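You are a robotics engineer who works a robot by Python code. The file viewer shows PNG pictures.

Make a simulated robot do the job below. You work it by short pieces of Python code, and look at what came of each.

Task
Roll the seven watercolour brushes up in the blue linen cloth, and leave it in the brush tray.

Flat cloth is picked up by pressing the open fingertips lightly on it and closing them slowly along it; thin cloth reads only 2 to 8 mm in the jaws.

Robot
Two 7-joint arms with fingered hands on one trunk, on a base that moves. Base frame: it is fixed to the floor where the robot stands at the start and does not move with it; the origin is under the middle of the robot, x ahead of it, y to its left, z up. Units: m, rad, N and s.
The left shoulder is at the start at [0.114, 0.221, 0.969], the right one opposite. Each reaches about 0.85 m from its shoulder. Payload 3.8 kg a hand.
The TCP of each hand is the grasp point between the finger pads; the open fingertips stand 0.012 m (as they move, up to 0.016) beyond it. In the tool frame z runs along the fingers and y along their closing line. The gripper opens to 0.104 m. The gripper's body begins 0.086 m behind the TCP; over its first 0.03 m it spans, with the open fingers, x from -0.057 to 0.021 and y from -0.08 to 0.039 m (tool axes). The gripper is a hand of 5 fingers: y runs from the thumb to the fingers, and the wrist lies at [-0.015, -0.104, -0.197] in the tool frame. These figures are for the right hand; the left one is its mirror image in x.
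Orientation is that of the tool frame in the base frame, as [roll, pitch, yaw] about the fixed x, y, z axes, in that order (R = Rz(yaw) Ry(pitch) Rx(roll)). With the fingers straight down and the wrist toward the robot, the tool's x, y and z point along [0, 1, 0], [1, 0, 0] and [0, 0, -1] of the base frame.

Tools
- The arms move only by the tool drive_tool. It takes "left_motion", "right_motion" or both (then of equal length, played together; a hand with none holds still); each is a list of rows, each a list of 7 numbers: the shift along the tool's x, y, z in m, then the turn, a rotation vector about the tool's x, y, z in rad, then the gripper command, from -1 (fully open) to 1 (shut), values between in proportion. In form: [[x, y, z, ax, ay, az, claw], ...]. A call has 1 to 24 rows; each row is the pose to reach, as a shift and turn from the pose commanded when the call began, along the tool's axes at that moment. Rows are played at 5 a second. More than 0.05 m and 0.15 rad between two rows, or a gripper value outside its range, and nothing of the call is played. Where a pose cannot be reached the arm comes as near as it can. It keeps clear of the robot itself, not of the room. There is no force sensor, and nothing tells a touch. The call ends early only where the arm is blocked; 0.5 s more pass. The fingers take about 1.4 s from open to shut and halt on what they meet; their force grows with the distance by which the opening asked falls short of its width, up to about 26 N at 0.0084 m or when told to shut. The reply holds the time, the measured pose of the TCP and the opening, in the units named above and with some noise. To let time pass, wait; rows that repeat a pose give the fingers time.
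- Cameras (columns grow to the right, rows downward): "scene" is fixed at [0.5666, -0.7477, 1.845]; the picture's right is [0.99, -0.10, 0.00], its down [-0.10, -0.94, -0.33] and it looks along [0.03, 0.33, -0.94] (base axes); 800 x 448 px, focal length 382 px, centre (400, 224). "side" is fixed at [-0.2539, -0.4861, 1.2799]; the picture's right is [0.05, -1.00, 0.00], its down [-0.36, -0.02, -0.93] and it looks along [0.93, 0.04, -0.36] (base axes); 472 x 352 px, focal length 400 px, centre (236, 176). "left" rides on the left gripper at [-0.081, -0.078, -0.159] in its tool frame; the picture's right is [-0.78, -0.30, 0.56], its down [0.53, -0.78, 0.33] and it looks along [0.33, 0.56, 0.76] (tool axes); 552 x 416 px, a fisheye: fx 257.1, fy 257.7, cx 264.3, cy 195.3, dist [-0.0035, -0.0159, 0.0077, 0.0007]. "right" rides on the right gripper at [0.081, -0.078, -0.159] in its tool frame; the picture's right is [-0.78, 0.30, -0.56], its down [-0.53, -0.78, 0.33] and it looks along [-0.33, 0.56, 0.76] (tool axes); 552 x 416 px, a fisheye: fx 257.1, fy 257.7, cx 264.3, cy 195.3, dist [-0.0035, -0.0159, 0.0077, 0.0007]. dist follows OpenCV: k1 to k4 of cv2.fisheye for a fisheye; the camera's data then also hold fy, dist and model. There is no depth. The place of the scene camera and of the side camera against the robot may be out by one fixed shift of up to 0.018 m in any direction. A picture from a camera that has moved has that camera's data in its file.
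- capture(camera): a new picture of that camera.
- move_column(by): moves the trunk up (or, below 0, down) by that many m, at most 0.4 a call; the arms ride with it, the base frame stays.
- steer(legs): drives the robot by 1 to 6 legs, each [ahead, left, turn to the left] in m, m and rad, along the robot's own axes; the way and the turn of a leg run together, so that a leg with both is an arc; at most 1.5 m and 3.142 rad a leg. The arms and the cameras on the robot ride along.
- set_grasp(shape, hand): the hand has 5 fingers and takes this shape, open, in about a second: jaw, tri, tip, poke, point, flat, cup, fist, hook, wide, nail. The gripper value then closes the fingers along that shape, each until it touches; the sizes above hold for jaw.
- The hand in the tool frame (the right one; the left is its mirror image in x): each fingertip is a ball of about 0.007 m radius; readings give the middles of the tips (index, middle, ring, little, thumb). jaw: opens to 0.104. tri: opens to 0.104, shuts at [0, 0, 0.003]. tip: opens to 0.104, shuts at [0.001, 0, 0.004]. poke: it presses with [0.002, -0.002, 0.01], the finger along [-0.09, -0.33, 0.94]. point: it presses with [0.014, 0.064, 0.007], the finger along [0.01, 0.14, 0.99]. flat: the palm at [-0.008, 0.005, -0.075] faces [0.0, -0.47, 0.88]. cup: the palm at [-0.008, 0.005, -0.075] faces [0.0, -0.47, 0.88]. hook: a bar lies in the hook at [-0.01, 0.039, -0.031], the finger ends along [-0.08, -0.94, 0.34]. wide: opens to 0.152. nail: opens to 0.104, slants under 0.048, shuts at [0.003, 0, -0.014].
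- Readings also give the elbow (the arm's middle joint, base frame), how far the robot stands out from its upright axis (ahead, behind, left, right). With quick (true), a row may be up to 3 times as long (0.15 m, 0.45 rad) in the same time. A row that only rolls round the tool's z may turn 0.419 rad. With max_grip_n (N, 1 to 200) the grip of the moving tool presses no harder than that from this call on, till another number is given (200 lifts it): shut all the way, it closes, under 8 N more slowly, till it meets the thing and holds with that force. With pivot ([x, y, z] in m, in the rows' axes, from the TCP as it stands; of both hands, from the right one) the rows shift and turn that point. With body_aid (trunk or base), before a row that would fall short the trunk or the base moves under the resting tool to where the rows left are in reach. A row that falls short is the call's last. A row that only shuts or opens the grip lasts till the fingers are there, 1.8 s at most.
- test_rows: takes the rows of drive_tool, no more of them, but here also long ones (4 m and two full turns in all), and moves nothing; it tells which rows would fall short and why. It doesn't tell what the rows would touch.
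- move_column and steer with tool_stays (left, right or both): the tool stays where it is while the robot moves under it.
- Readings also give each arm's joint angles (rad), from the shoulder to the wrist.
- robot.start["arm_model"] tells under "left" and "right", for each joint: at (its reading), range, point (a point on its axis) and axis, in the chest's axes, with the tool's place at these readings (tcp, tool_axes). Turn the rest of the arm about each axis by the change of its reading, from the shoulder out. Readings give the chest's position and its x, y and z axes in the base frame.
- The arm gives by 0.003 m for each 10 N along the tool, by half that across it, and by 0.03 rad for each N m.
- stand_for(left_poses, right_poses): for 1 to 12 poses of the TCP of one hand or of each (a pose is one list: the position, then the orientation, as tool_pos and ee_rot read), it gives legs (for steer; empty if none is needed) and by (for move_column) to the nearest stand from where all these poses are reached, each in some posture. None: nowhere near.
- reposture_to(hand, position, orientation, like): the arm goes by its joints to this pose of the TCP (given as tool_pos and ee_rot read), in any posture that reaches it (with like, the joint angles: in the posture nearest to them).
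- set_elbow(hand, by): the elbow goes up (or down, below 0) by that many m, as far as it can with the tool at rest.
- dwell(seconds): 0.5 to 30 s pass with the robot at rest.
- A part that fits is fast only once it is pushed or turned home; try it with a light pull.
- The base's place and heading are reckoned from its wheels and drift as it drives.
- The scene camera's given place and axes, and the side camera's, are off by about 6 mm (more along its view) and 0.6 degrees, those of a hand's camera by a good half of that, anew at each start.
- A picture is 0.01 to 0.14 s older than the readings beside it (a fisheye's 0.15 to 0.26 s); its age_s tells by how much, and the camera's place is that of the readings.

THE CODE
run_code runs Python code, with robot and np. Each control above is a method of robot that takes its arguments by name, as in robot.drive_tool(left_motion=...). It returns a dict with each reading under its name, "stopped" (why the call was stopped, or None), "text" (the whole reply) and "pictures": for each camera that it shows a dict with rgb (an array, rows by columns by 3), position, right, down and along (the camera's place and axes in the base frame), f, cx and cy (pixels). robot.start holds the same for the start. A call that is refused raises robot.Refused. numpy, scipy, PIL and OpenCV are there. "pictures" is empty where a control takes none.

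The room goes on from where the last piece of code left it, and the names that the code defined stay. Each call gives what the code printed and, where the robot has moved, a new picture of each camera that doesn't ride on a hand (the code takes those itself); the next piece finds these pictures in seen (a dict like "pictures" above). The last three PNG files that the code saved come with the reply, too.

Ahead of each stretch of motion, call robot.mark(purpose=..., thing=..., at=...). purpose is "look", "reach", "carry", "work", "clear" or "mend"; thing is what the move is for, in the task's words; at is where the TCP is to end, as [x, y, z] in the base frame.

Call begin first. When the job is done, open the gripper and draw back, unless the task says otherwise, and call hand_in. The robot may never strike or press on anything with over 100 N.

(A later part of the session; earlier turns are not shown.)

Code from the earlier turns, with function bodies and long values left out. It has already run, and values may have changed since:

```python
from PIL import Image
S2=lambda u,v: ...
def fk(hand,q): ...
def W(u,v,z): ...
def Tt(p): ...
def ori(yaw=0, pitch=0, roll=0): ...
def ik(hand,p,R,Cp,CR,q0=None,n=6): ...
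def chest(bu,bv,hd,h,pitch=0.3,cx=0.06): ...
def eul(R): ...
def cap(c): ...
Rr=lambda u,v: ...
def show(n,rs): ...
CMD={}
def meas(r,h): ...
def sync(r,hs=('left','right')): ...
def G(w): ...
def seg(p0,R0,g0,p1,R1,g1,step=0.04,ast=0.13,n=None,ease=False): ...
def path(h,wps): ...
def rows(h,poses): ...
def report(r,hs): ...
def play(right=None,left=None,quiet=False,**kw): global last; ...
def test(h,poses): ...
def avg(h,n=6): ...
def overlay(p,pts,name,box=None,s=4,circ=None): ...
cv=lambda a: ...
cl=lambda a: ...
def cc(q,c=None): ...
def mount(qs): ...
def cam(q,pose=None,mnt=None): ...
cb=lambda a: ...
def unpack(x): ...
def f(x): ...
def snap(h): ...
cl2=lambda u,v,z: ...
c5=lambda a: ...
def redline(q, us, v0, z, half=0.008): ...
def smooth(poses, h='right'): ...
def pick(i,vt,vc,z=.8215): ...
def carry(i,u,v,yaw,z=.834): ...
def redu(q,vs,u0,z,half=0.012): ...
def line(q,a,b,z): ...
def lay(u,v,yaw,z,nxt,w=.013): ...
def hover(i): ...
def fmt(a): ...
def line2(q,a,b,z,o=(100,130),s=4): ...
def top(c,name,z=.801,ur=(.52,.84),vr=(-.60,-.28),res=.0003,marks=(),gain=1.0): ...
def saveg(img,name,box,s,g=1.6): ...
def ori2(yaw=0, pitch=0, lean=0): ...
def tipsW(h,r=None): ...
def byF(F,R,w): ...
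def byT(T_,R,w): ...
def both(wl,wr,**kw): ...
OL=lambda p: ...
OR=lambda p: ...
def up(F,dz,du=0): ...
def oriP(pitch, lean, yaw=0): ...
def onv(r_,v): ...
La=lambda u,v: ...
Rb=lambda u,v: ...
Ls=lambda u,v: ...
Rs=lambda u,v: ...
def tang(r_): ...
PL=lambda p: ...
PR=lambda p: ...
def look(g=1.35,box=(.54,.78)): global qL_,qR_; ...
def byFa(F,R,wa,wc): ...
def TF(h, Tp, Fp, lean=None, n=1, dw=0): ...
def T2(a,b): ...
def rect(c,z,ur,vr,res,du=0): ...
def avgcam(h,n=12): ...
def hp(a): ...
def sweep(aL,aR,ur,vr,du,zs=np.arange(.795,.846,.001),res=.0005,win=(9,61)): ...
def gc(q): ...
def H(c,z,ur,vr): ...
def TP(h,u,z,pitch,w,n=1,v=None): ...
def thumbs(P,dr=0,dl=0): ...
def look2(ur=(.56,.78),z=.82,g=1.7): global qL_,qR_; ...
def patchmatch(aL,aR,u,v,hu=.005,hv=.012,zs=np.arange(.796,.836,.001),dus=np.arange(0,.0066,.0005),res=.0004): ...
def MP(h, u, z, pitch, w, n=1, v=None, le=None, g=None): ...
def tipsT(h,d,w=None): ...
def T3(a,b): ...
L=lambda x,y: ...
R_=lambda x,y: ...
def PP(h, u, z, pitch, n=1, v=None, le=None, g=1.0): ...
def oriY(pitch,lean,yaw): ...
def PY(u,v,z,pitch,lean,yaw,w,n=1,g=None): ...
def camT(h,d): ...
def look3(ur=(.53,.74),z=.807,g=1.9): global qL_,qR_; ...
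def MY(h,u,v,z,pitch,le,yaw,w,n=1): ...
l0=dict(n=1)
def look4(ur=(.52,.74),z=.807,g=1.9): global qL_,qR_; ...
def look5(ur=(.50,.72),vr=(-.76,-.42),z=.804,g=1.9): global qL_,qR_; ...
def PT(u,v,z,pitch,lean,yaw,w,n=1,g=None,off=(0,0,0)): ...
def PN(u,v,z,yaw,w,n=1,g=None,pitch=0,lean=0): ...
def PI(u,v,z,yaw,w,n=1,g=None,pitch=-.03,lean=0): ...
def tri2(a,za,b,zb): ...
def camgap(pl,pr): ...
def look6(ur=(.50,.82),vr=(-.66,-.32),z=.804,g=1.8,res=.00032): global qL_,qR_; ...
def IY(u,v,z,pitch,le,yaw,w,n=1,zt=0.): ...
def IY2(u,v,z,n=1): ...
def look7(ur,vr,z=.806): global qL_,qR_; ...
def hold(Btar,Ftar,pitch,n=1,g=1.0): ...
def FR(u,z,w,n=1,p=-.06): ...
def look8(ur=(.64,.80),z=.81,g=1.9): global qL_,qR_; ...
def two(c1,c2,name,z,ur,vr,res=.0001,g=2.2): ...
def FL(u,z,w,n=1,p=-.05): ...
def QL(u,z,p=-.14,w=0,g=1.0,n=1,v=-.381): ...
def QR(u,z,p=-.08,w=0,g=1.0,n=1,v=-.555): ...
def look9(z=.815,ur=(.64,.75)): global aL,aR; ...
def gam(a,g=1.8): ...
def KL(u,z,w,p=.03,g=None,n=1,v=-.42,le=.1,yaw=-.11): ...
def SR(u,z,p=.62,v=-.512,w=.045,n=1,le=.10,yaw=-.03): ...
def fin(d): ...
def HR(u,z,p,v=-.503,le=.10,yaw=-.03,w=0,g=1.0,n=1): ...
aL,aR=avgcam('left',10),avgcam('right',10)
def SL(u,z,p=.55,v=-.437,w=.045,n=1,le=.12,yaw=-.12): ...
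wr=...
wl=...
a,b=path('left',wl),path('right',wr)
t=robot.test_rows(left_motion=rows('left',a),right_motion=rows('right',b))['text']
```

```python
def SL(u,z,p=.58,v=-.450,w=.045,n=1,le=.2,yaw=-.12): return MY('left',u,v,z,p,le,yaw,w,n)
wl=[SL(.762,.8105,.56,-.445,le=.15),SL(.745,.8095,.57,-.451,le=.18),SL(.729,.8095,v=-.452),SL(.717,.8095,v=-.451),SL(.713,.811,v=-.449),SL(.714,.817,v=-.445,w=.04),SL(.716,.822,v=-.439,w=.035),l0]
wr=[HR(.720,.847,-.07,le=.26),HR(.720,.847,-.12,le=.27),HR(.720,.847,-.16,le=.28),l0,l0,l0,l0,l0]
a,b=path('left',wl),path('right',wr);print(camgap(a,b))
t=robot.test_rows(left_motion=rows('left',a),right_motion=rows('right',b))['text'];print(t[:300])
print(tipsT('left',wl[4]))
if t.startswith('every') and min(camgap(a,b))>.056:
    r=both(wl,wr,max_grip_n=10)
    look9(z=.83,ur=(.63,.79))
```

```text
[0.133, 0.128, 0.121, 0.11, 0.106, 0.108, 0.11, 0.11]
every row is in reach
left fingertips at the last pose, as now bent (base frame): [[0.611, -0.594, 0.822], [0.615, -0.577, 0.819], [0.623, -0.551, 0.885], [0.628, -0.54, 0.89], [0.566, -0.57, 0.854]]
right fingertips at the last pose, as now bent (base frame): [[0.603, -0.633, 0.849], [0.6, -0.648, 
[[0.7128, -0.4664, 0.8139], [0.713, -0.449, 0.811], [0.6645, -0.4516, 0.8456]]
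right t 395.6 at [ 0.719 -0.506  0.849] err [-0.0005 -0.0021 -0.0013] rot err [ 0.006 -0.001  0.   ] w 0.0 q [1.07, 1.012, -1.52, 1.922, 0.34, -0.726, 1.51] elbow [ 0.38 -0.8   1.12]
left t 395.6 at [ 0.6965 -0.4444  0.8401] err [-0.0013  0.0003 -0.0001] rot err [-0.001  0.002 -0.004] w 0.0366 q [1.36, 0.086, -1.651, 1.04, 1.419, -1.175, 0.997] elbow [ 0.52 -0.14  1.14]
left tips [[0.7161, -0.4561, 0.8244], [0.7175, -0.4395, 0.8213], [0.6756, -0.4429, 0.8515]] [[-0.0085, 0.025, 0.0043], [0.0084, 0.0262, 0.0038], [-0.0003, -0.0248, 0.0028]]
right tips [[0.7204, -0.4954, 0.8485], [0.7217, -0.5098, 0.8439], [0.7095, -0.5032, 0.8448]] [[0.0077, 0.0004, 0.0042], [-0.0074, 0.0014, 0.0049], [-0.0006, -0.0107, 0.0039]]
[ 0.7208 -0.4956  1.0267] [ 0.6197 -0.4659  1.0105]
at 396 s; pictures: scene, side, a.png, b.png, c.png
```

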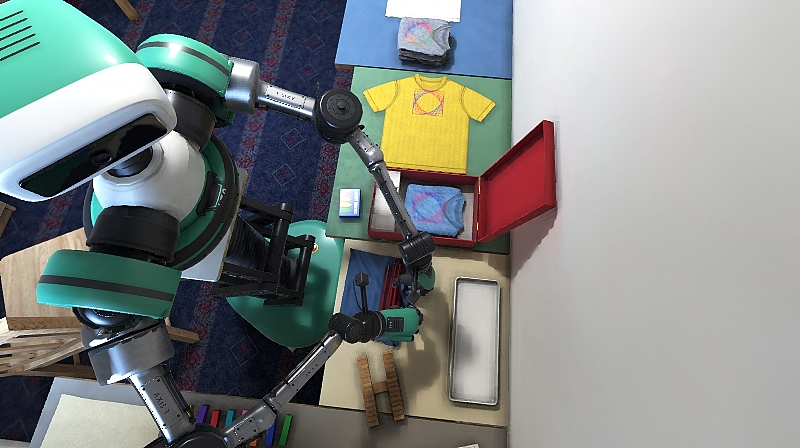

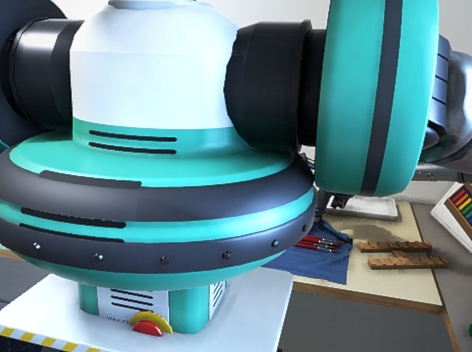

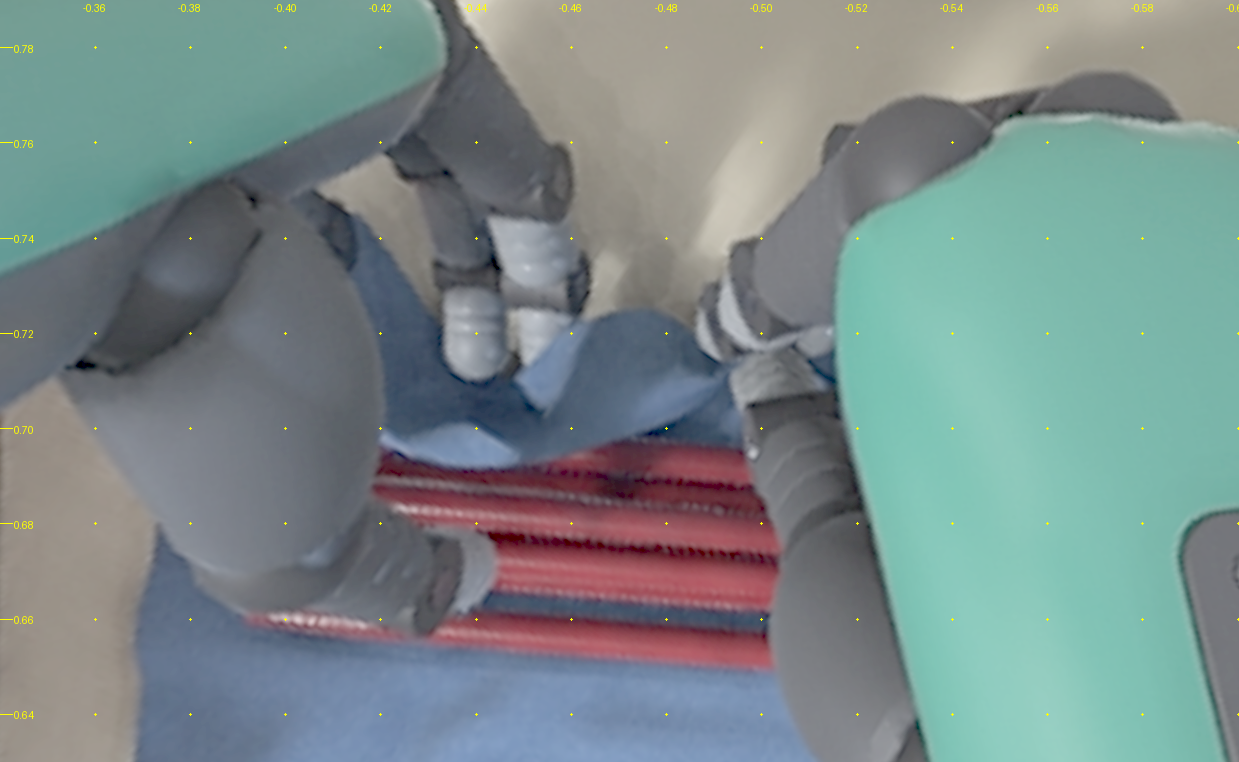

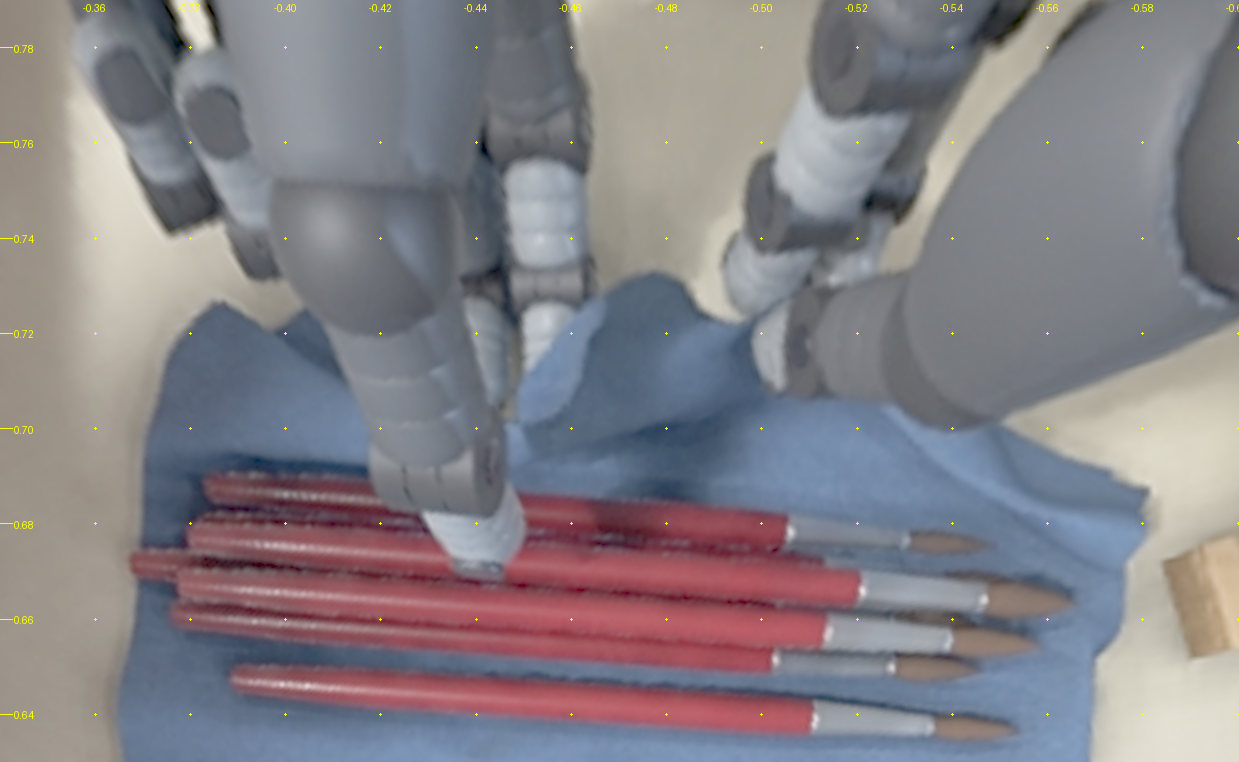

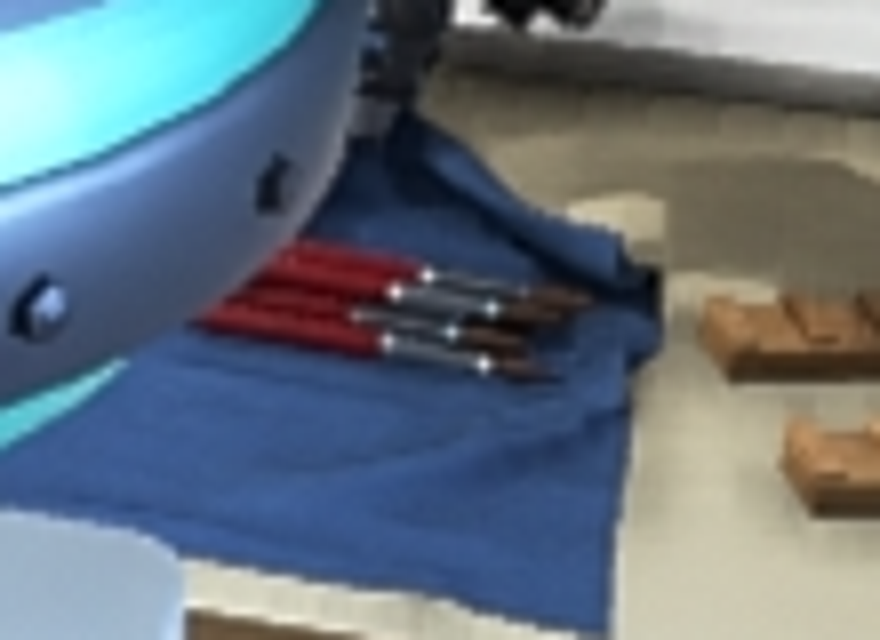

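```python
robot.mark(purpose='mend',thing='far hem of the blue linen cloth',at=W(.70,-.468,.84).tolist())
def SL(u,z,p=.58,v=-.464,w=.035,n=1,le=.26,yaw=-.06): return MY('left',u,v,z,p,le,yaw,w,n)
wl=[SL(.731,.819,v=-.443,le=.21,yaw=-.11),SL(.742,.812,v=-.456,le=.24,yaw=-.08),SL(.736,.8095),SL(.722,.8095),SL(.713,.8105),SL(.713,.818),SL(.715,.825,v=-.463,w=.03),l0]
wr=[HR(.718,.851,-.19,le=.29,v=-.505),HR(.715,.854,-.22,le=.30,v=-.508),l0,l0,l0,l0,l0,l0]
a,b=path('left',wl),path('right',wr);print(camgap(a,b))
t=robot.test_rows(left_motion=rows('left',a),right_motion=rows('right',b))['text'];print(t[:300])
print(tipsT('left',wl[-2]))
if t.startswith('every') and min(camgap(a,b))>.056:
    r=both(wl,wr,max_grip_n=10)
    look9(z=.83,ur=(.63,.79))
```

```text
[0.132, 0.153, 0.15, 0.136, 0.128, 0.128, 0.133, 0.133]
every row is in reach
left fingertips at the last pose, as now bent (base frame): [[0.605, -0.617, 0.828], [0.608, -0.6, 0.823], [0.618, -0.57, 0.886], [0.622, -0.558, 0.889], [0.566, -0.597, 0.854]]
right fingertips at the last pose, as now bent (base frame): [[0.597, -0.637, 0.856], [0.595, -0.652
[[0.7165, -0.4801, 0.8288], [0.715, -0.463, 0.825], [0.6795, -0.4691, 0.8518]]
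right t 397.7 at [ 0.7135 -0.5097  0.8562] err [-0.0007 -0.0007 -0.0011] rot err [-0.     0.008  0.   ] w 0.0 q [1.016, 1.063, -1.489, 1.967, 0.211, -0.679, 1.588] elbow [ 0.37 -0.82  1.12]
left t 397.7 at [ 0.6995 -0.4706  0.8424] err [-0.0001 -0.001   0.0002] rot err [-0.    -0.003  0.   ] w 0.0277 q [1.333, 0.047, -1.611, 1.002, 1.396, -1.143, 1.08] elbow [ 0.52 -0.15  1.13]
left tips [[0.7167, -0.4787, 0.8288], [0.7155, -0.4624, 0.8253], [0.6788, -0.4688, 0.8519]] [[-0.0074, 0.0221, 0.0035], [0.0093, 0.0222, 0.0034], [0.0004, -0.0227, 0.0032]]
right tips [[0.7153, -0.5004, 0.8557], [0.7169, -0.5147, 0.8509], [0.7047, -0.5081, 0.8511]] [[0.0077, 0.0004, 0.0042], [-0.0074, 0.0014, 0.0049], [-0.0006, -0.0107, 0.0039]]
[ 0.7276 -0.5087  1.0309] [ 0.6049 -0.4742  1.0118]
at 398 s; pictures: scene, side, a.png, b.png, c.png
```

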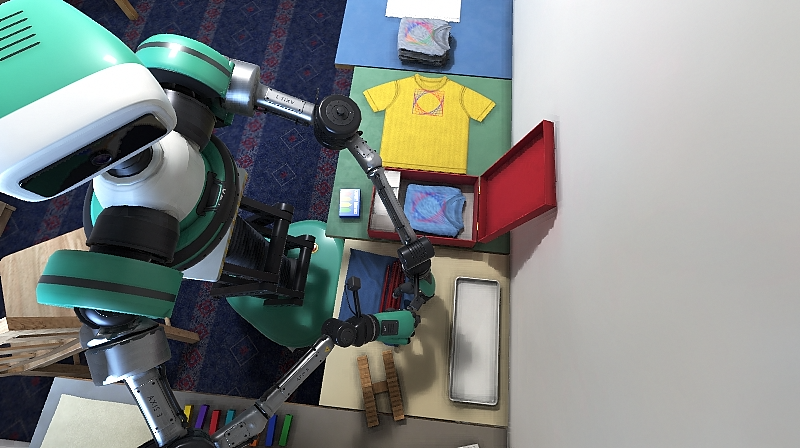

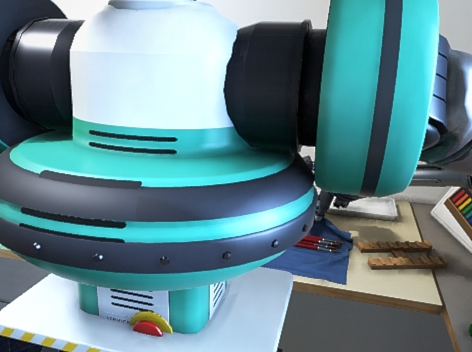

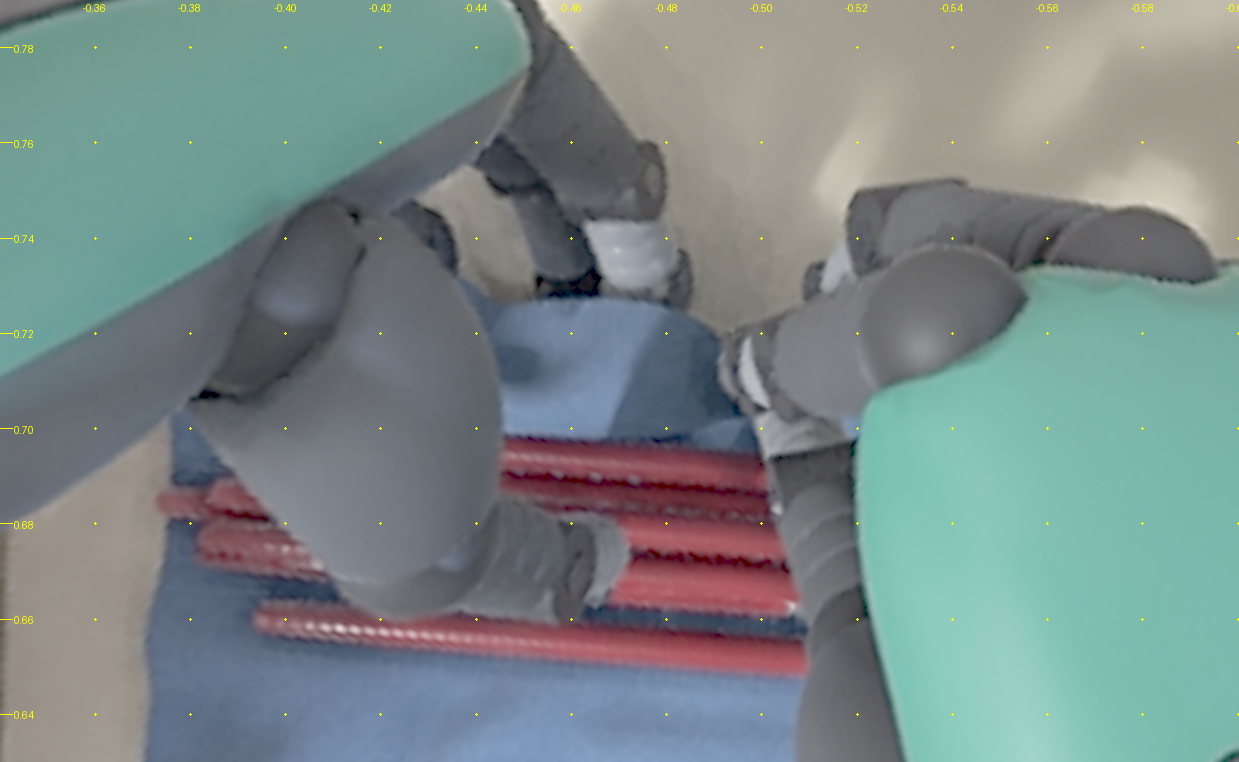

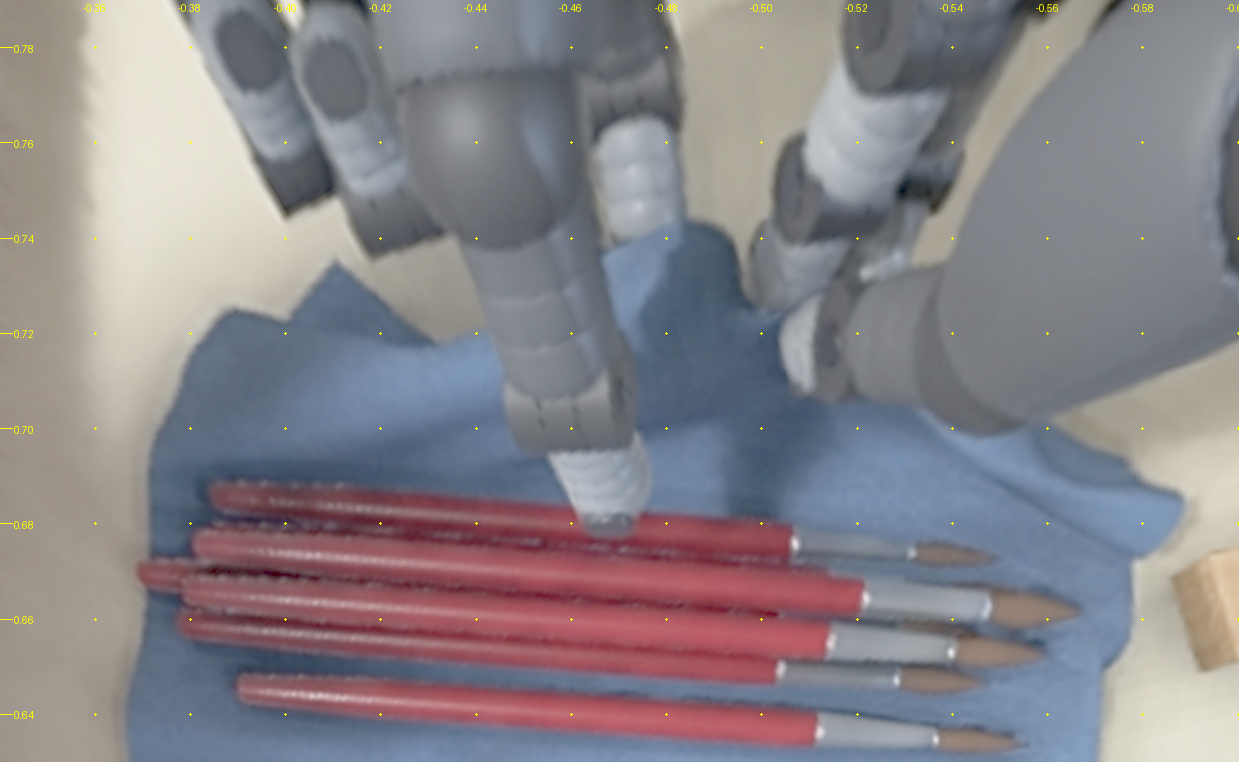

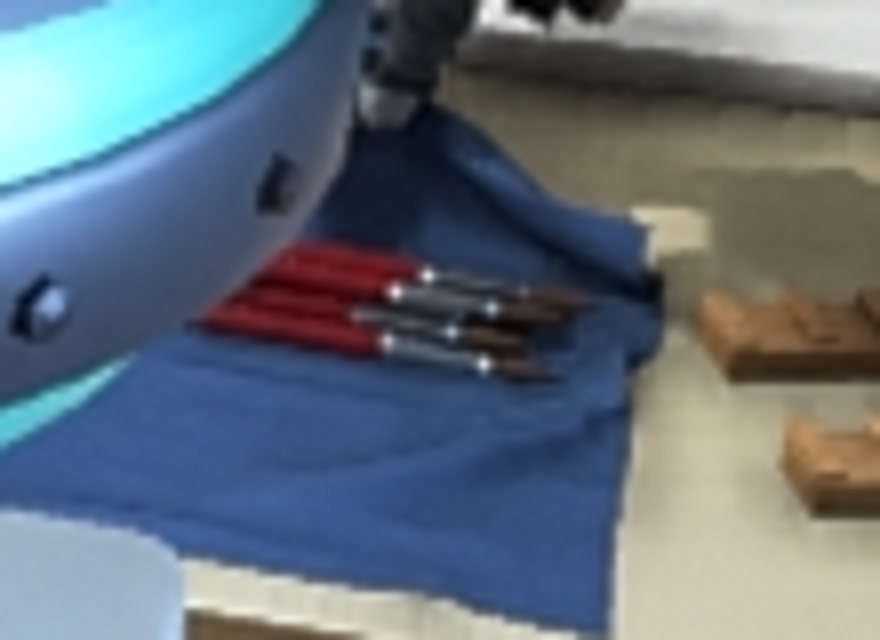

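```python
robot.mark(purpose='work',thing='fold the blue linen cloth over the brushes',at=W(.715,-.385,.835).tolist())
wl=[SL(.716,.825,v=-.457,w=.02,le=.24),SL(.717,.825,v=-.449,w=.013,le=.22),SL(.718,.825,v=-.440,w=.013,le=.2),SL(.719,.825,v=-.431,w=.013,le=.18),SL(.720,.825,v=-.422,w=.013,le=.16),l0]
a=path('left',wl);print(camgap(a,path('right',[l0])))
t=robot.test_rows(left_motion=rows('left',a))['text'];print(t[:100])
if t.startswith('every'):
    r=play(left=a);print(np.array([Tt(x) for x in tipsW('left')]).round(4))
    look9(z=.83,ur=(.63,.79))
```

```text
[0.136, 0.138, 0.137, 0.136, 0.136, 0.136]
every row is in reach
left fingertips at the last pose, as now bent (base frame): [[0.622, -0.579, 0
left t 399.5 at [ 0.7093 -0.43    0.8371] err [-0.0019 -0.0005  0.0002] rot err [-0.    -0.003  0.003] w 0.0106 q [1.346, 0.084, -1.621, 0.993, 1.388, -1.203, 0.986] elbow [ 0.52 -0.14  1.13]
[[ 0.7176 -0.438   0.8299]
 [ 0.7169 -0.4213  0.8289]
 [ 0.7378 -0.3968  0.888 ]
 [ 0.7398 -0.384   0.8921]
 [ 0.7074 -0.4301  0.8402]]
[ 0.7357 -0.4857  1.0217] [ 0.6049 -0.4742  1.0118]
at 400 s; pictures: scene, side, a.png, b.png, c.png
```

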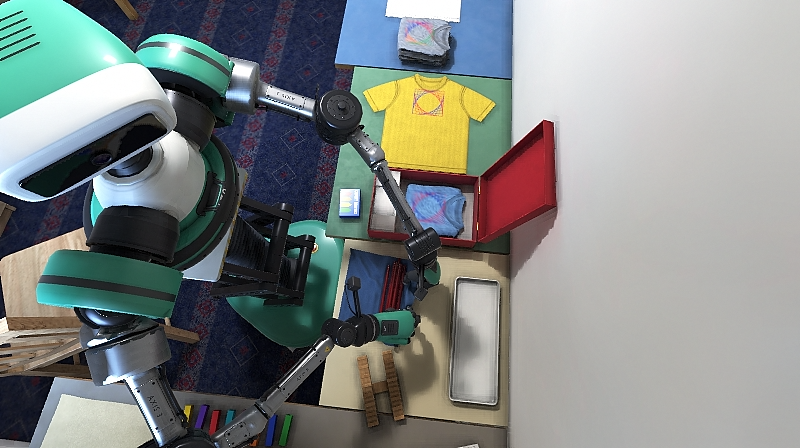

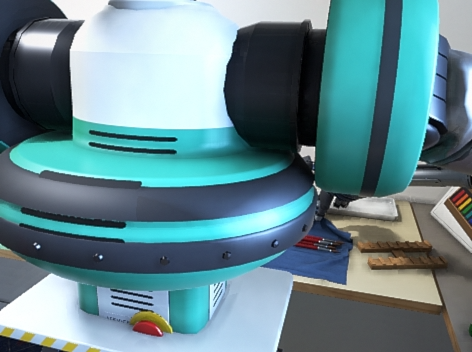

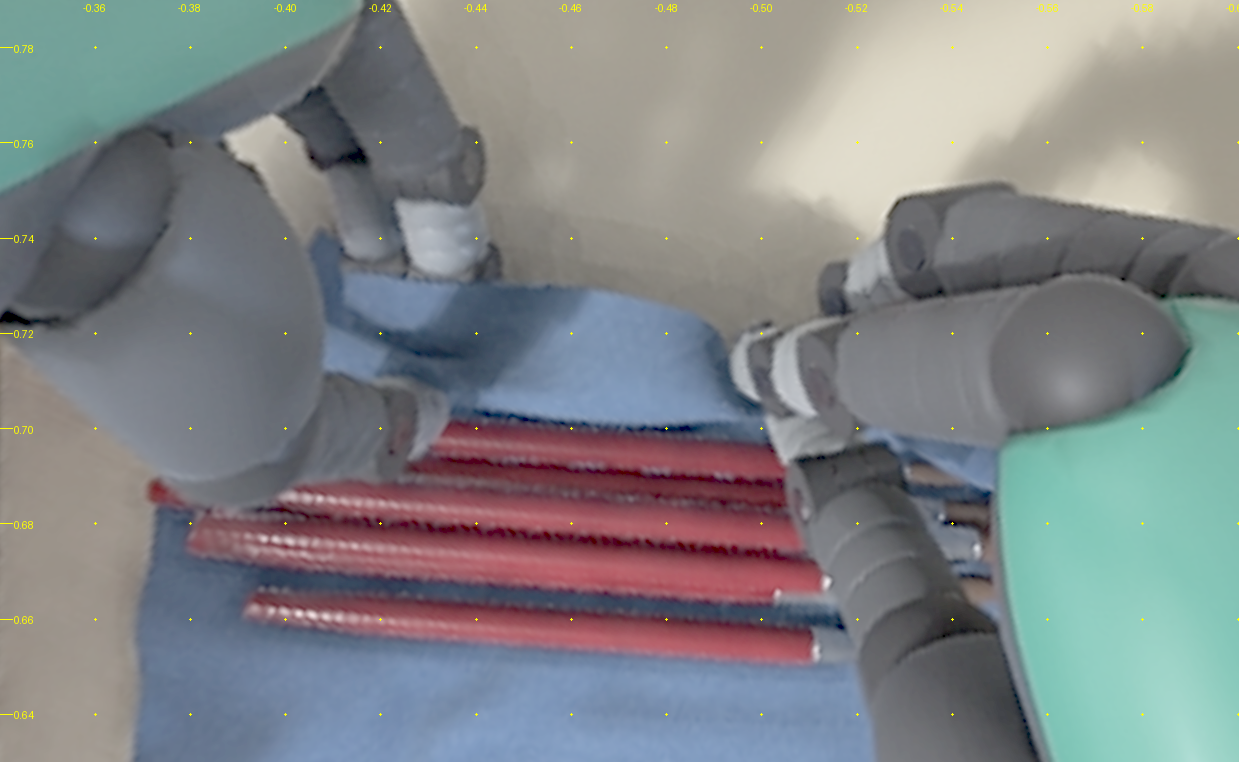

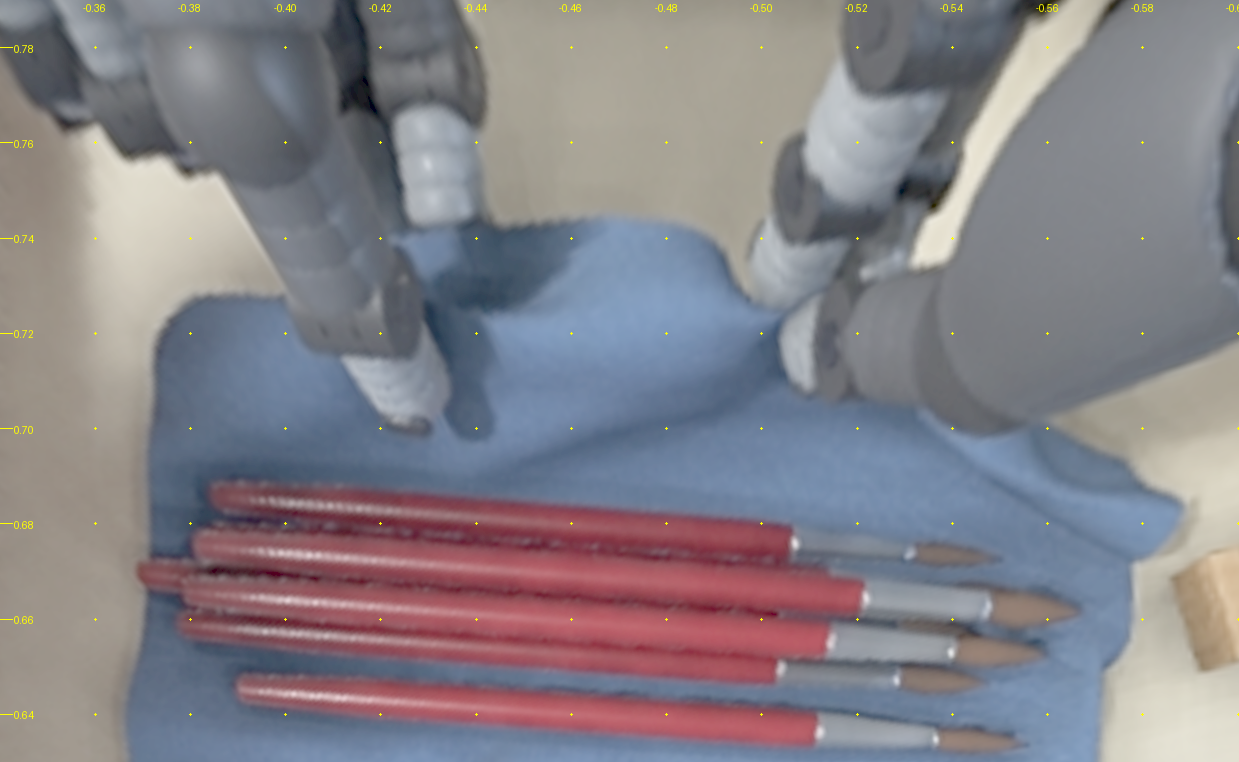

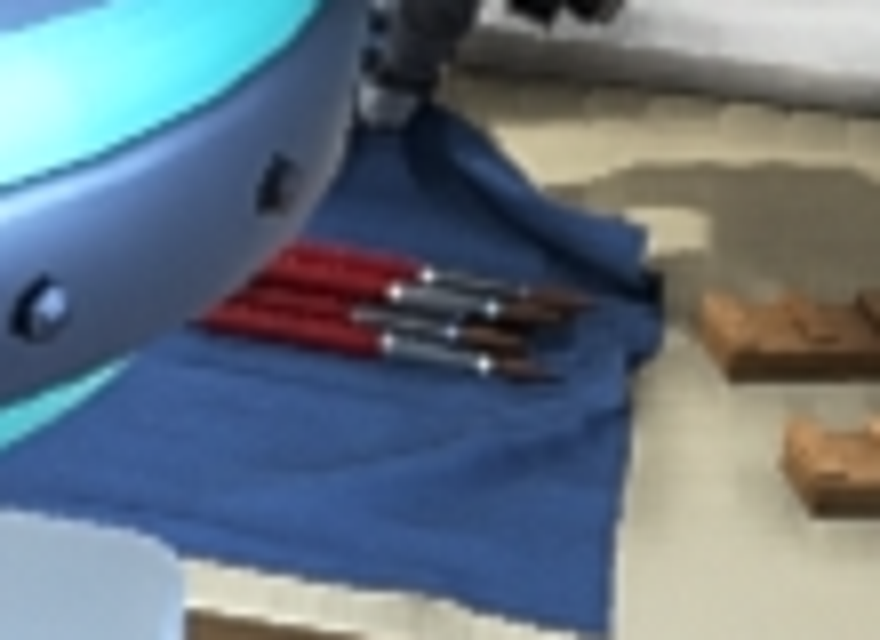

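```python
wl=[SL(.721,.8255,v=-.413,w=.013,le=.16),SL(.722,.826,v=-.404,w=.013,le=.16),SL(.723,.8265,v=-.395,w=.013,le=.16),SL(.724,.827,v=-.386,w=.013,le=.16),SL(.724,.827,v=-.380,w=.013,le=.16),l0]
a=path('left',wl)
r=play(left=a);print(np.array([Tt(x) for x in tipsW('left')]).round(4))
look9(z=.83,ur=(.63,.79))
```

```text
left t 401.4 at [ 0.715  -0.3884  0.8375] err [-0.0002 -0.0009 -0.0014] rot err [-0.    -0.003  0.003] w 0.0093 q [1.36, 0.209, -1.637, 1.096, 1.408, -1.19, 0.963] elbow [ 0.53 -0.1   1.14]
[[ 0.723  -0.3974  0.8302]
 [ 0.7217 -0.3798  0.8281]
 [ 0.7401 -0.3551  0.8859]
 [ 0.7415 -0.3432  0.8903]
 [ 0.7034 -0.3871  0.8429]]
[ 0.7397 -0.4437  1.0237] [ 0.6049 -0.4742  1.0118]
at 401 s; pictures: scene, side, a.png, b.png, c.png
```

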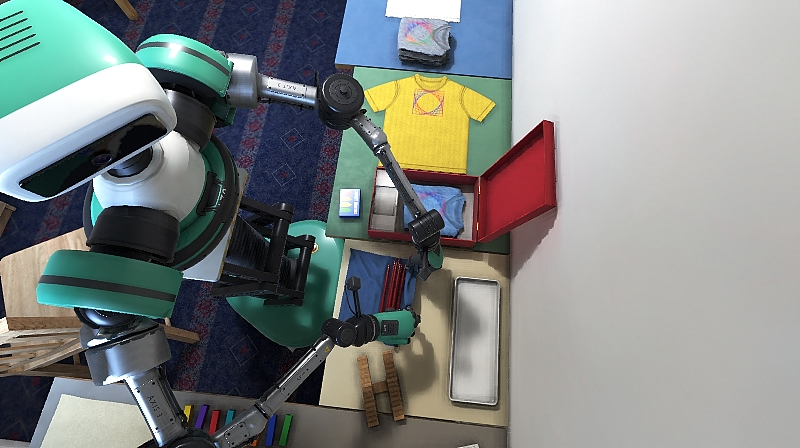

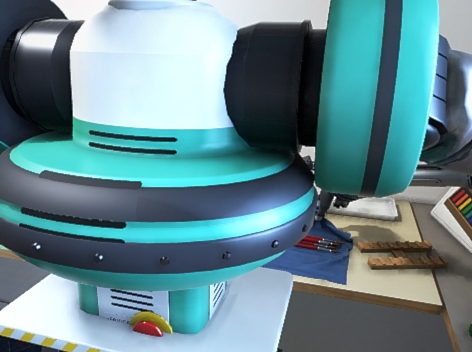

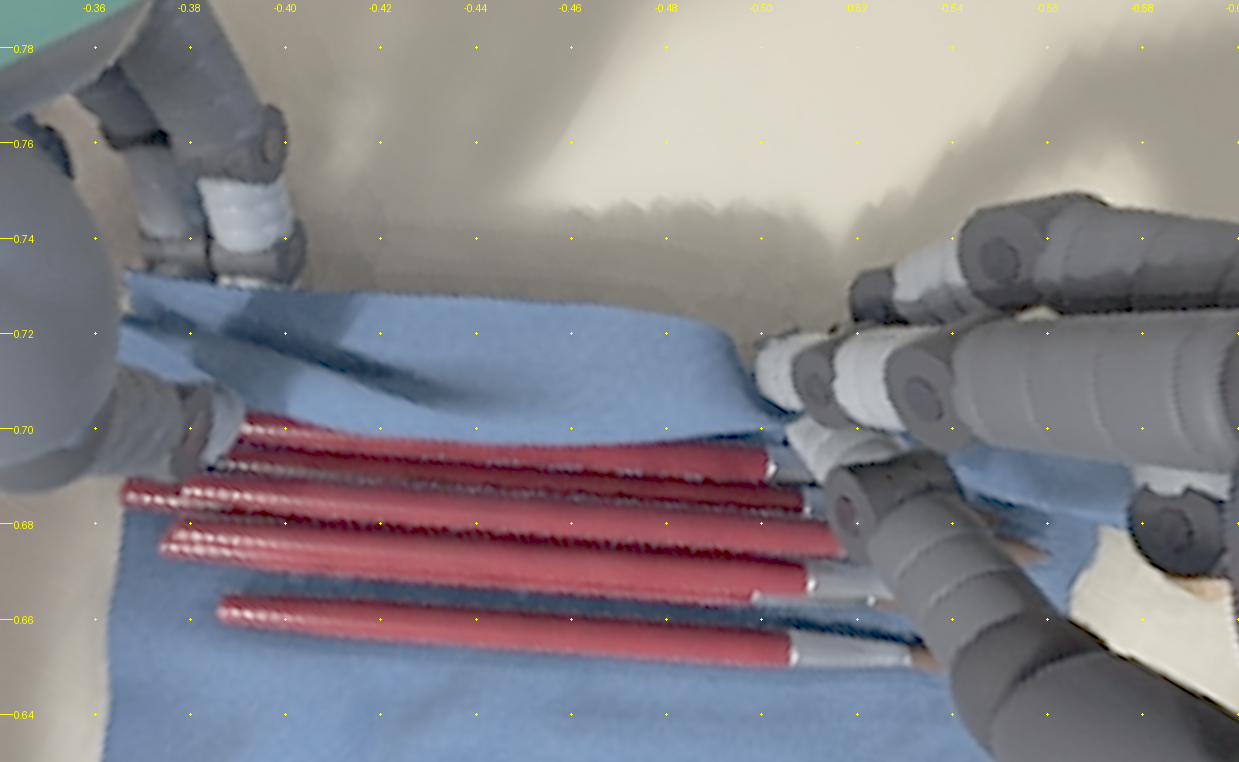

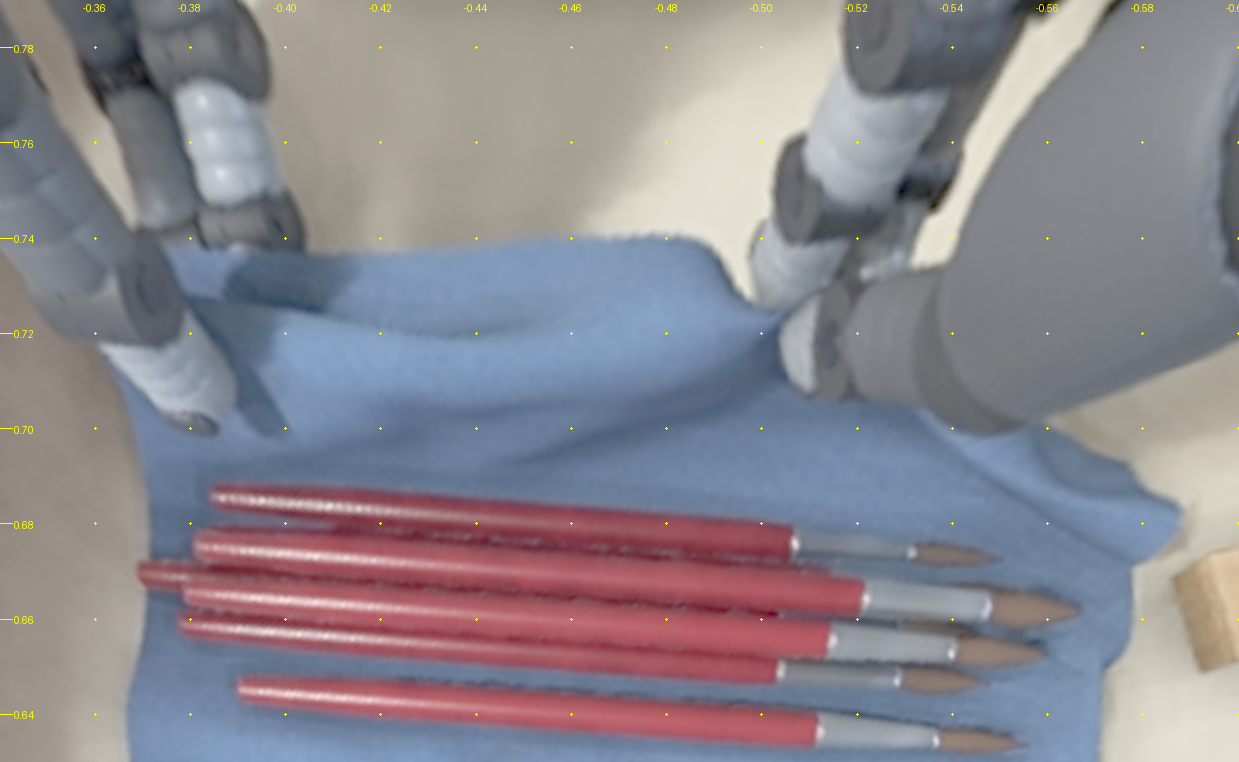

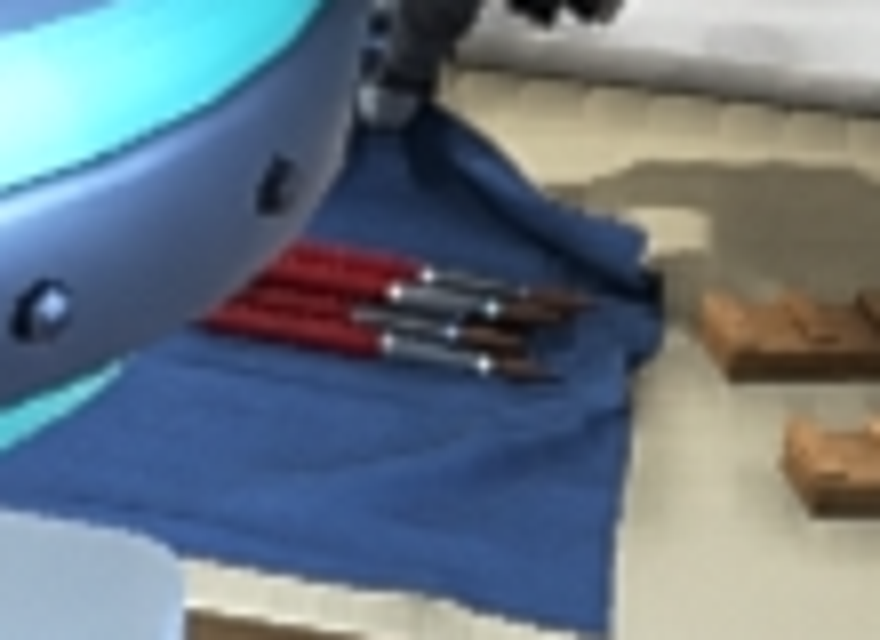

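```python
wl=[SL(.725,.828,v=-.380,w=.005,le=.16),fin(SL(.725,.828,v=-.380,w=.001,le=.16)),l0]
r=play(left=path('left',wl),max_grip_n=10);print(r['left_width'],r['left_fingertips'])
pL=Tt(CMD['left'][0]+CMD['left'][1]@np.array([0,0,.0035]));print(pL)
def HL(u,z,p,v=-.388,le=.3,yaw=-.06,w=0,g=1.0,n=1): return PY(u,v,z,p,-le,yaw,w,n,g)
wl=[HL(.722,.835,.55,le=.23),HL(.725,.836,.52,le=.3),HL(.728,.836,.50,le=.33),HL(.731,.835,.48,le=.33),HL(.734,.834,.46,le=.33),HL(.736,.833,.44,le=.33),HL(.737,.833,.42,le=.33),l0,l0]
wr=[HR(u,z,p,v=-.508,le=le) for u,z,p,le in ((.719,.851,-.11,.3),(.724,.847,.01,.3),(.729,.842,.13,.3),(.734,.836,.25,.3),(.738,.830,.37,.29),(.741,.824,.48,.28),(.743,.819,.56,.26),(.743,.8165,.58,.25))]+[l0]
a,b=path('left',wl),path('right',wr);print(camgap(a,b));print(tipsT('right',wr[-2],0))
t=robot.test_rows(left_motion=rows('left',a),right_motion=rows('right',b))['text'];print(t[:300])
if t.startswith('every') and min(camgap(a,b))>.056:
    r=both(wl,wr,max_grip_n=10)
look9(z=.815,ur=(.63,.79))
```

```text
left t 402.5 at [ 0.7209 -0.3879  0.8361] err [-0.0003 -0.0001 -0.0005] rot err [-0.    -0.003  0.003] w 0.0071 q [1.356, 0.192, -1.63, 1.054, 1.414, -1.19, 0.937] elbow [ 0.52 -0.11  1.14]
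0.0071 [[-0.0087, 0.0077, 0.0033], [0.0077, 0.0079, 0.0024], [0.0254, -0.0063, -0.0629], [0.036, -0.0069, -0.0678], [-0.0013, -0.0058, 0.0009]]
[ 0.7193 -0.3883  0.8337]
[0.131, 0.112, 0.094, 0.076, 0.065, 0.066, 0.072, 0.073, 0.073]
[[0.75, -0.4996, 0.8141], [0.7471, -0.5165, 0.8104], [0.7374, -0.508, 0.8207]]
every row is in reach
left fingertips at the last pose, as now bent (base frame): [[0.648, -0.541, 0.833], [0.65, -0.524, 0.829], [0.669, -0.491, 0.886], [0.672, -0.479, 0.887], [0.638, -0.529, 0.838]]
right fingertips at the last pose, as now bent (base frame): [[0.625, -0.643, 0.817], [0.619, -0.6
right t 404.7 at [ 0.7445 -0.5093  0.8184] err [-0.0004 -0.0003 -0.0009] rot err [-0.001  0.001  0.   ] w 0.0 q [1.293, 0.583, -1.571, 1.127, 1.522, -1.101, 0.674] elbow [ 0.47 -0.71  1.13]
left t 404.7 at [ 0.7378 -0.3865  0.8355] err [-0.0006  0.0004 -0.0005] rot err [-0.004 -0.     0.001] w 0.0071 q [1.312, 0.344, -1.611, 1.246, 1.283, -0.97, 1.087] elbow [ 0.51 -0.06  1.13]
left tips [[0.7448, -0.3966, 0.8326], [0.7441, -0.3808, 0.8285], [0.7329, -0.3881, 0.838]] [[-0.0087, 0.0077, 0.0033], [0.0077, 0.0079, 0.0024], [-0.0013, -0.0058, 0.0009]]
right tips [[0.7442, -0.5004, 0.8173], [0.7422, -0.5148, 0.8131], [0.7337, -0.5082, 0.8219]] [[0.0077, 0.0004, 0.0042], [-0.0074, 0.0014, 0.0049], [-0.0006, -0.0107, 0.0039]]
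[ 0.7377 -0.4121  1.0291] [ 0.779  -0.4697  1.0047]
at 405 s; pictures: scene, side, a.png, b.png, c.png
```

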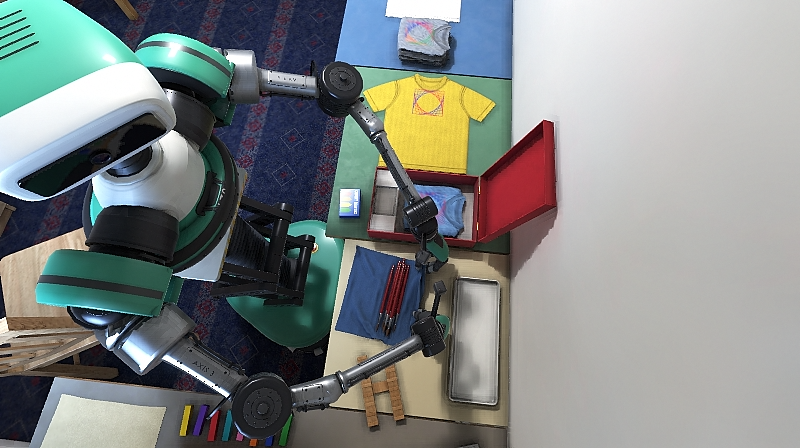

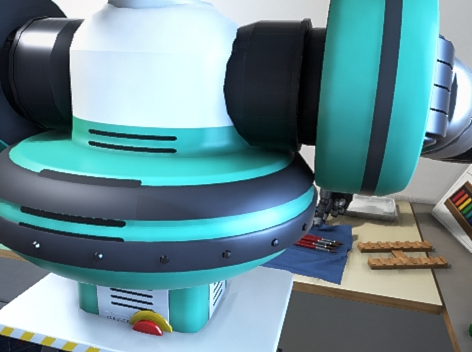

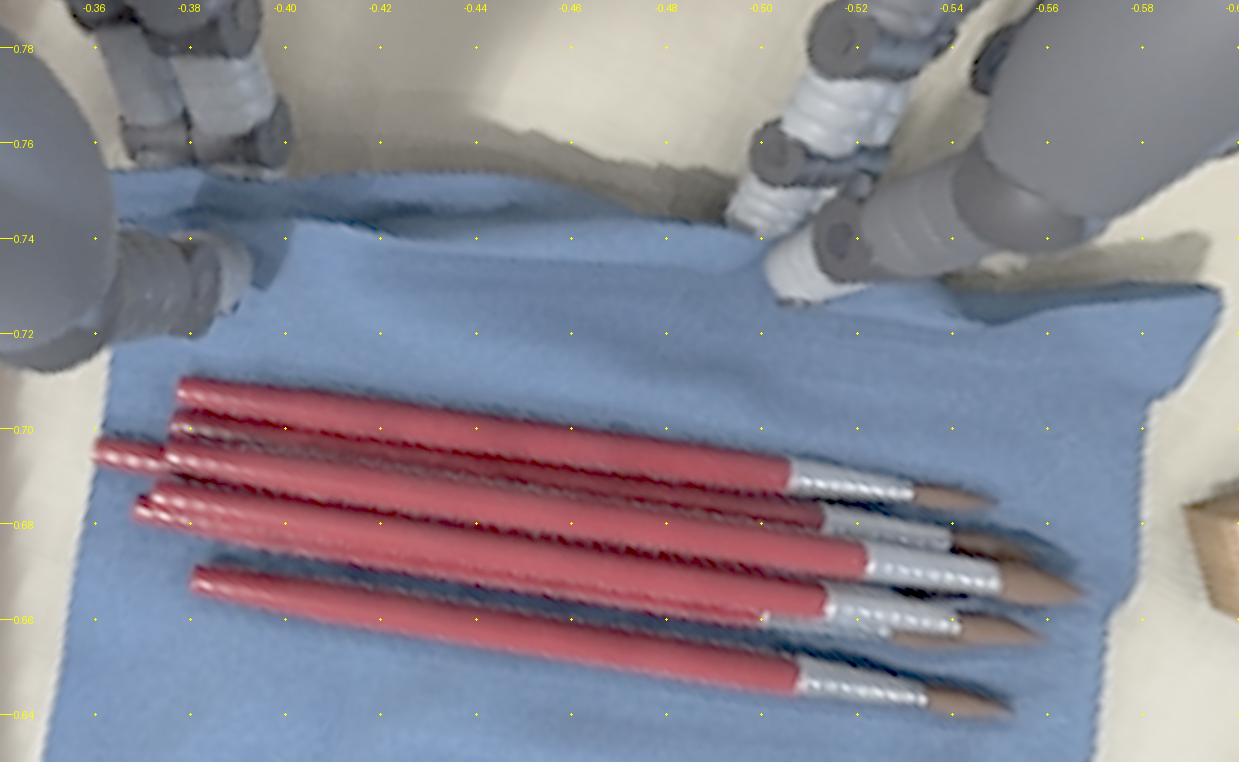

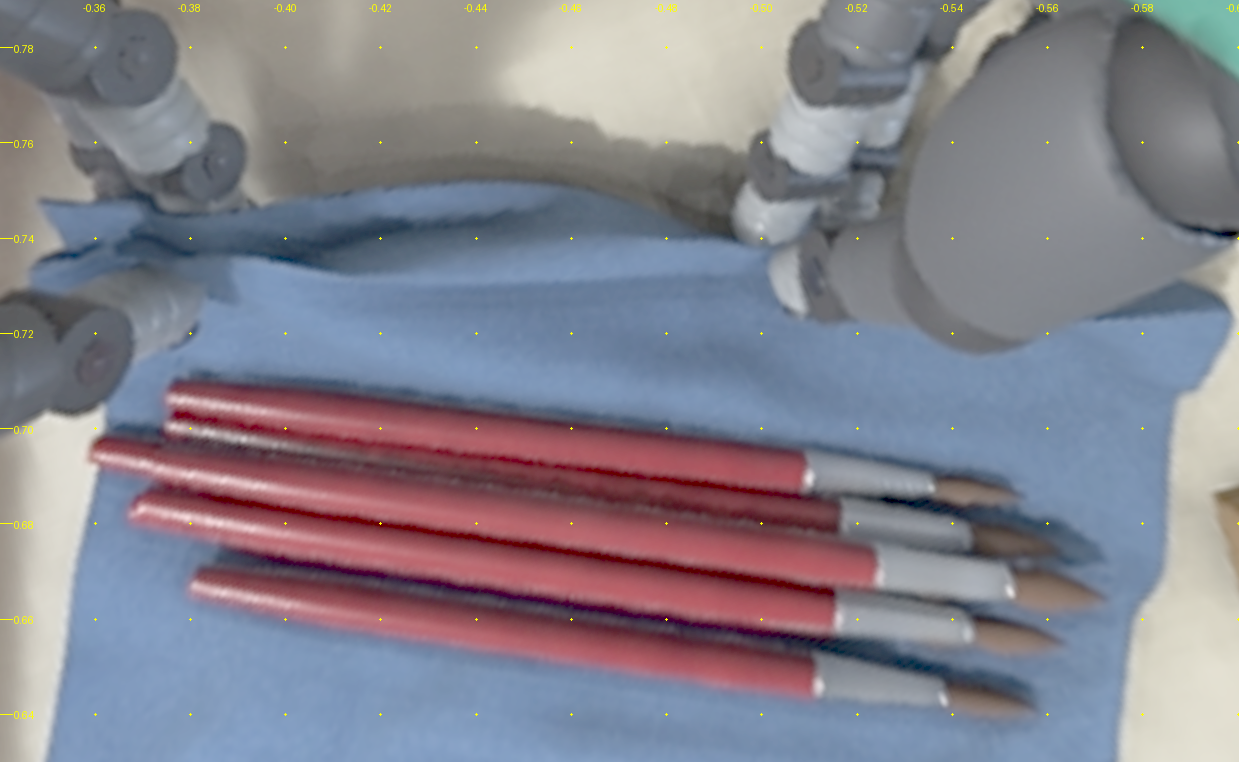

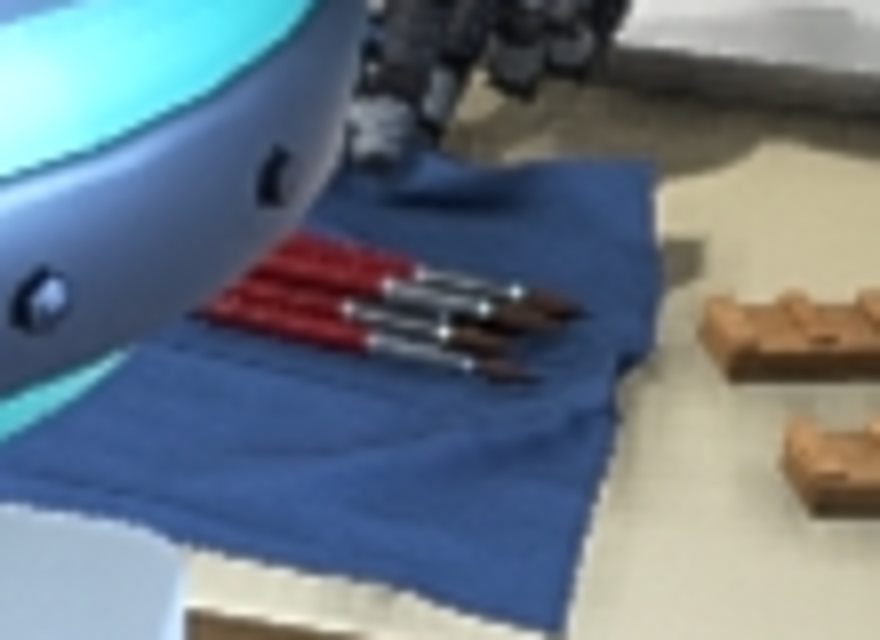

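```python
aL,aR=avgcam('left',10),avgcam('right',10)
top(aL,'a.png',z=.815,ur=(.67,.76),vr=(-.615,-.49),res=.00011,gain=2.4)
top(aR,'b.png',z=.815,ur=(.67,.76),vr=(-.615,-.49),res=.00011,gain=2.4)
s=np.mean([cap('side')['rgb'].astype(float) for _ in range(10)],0).astype(np.uint8)
Image.fromarray(gam(s,1.8)).crop((300,210,365,265)).resize((1040,880),Image.BICUBIC).save('c.png')
```

```text
at 405 s; pictures: a.png, b.png, c.png
```

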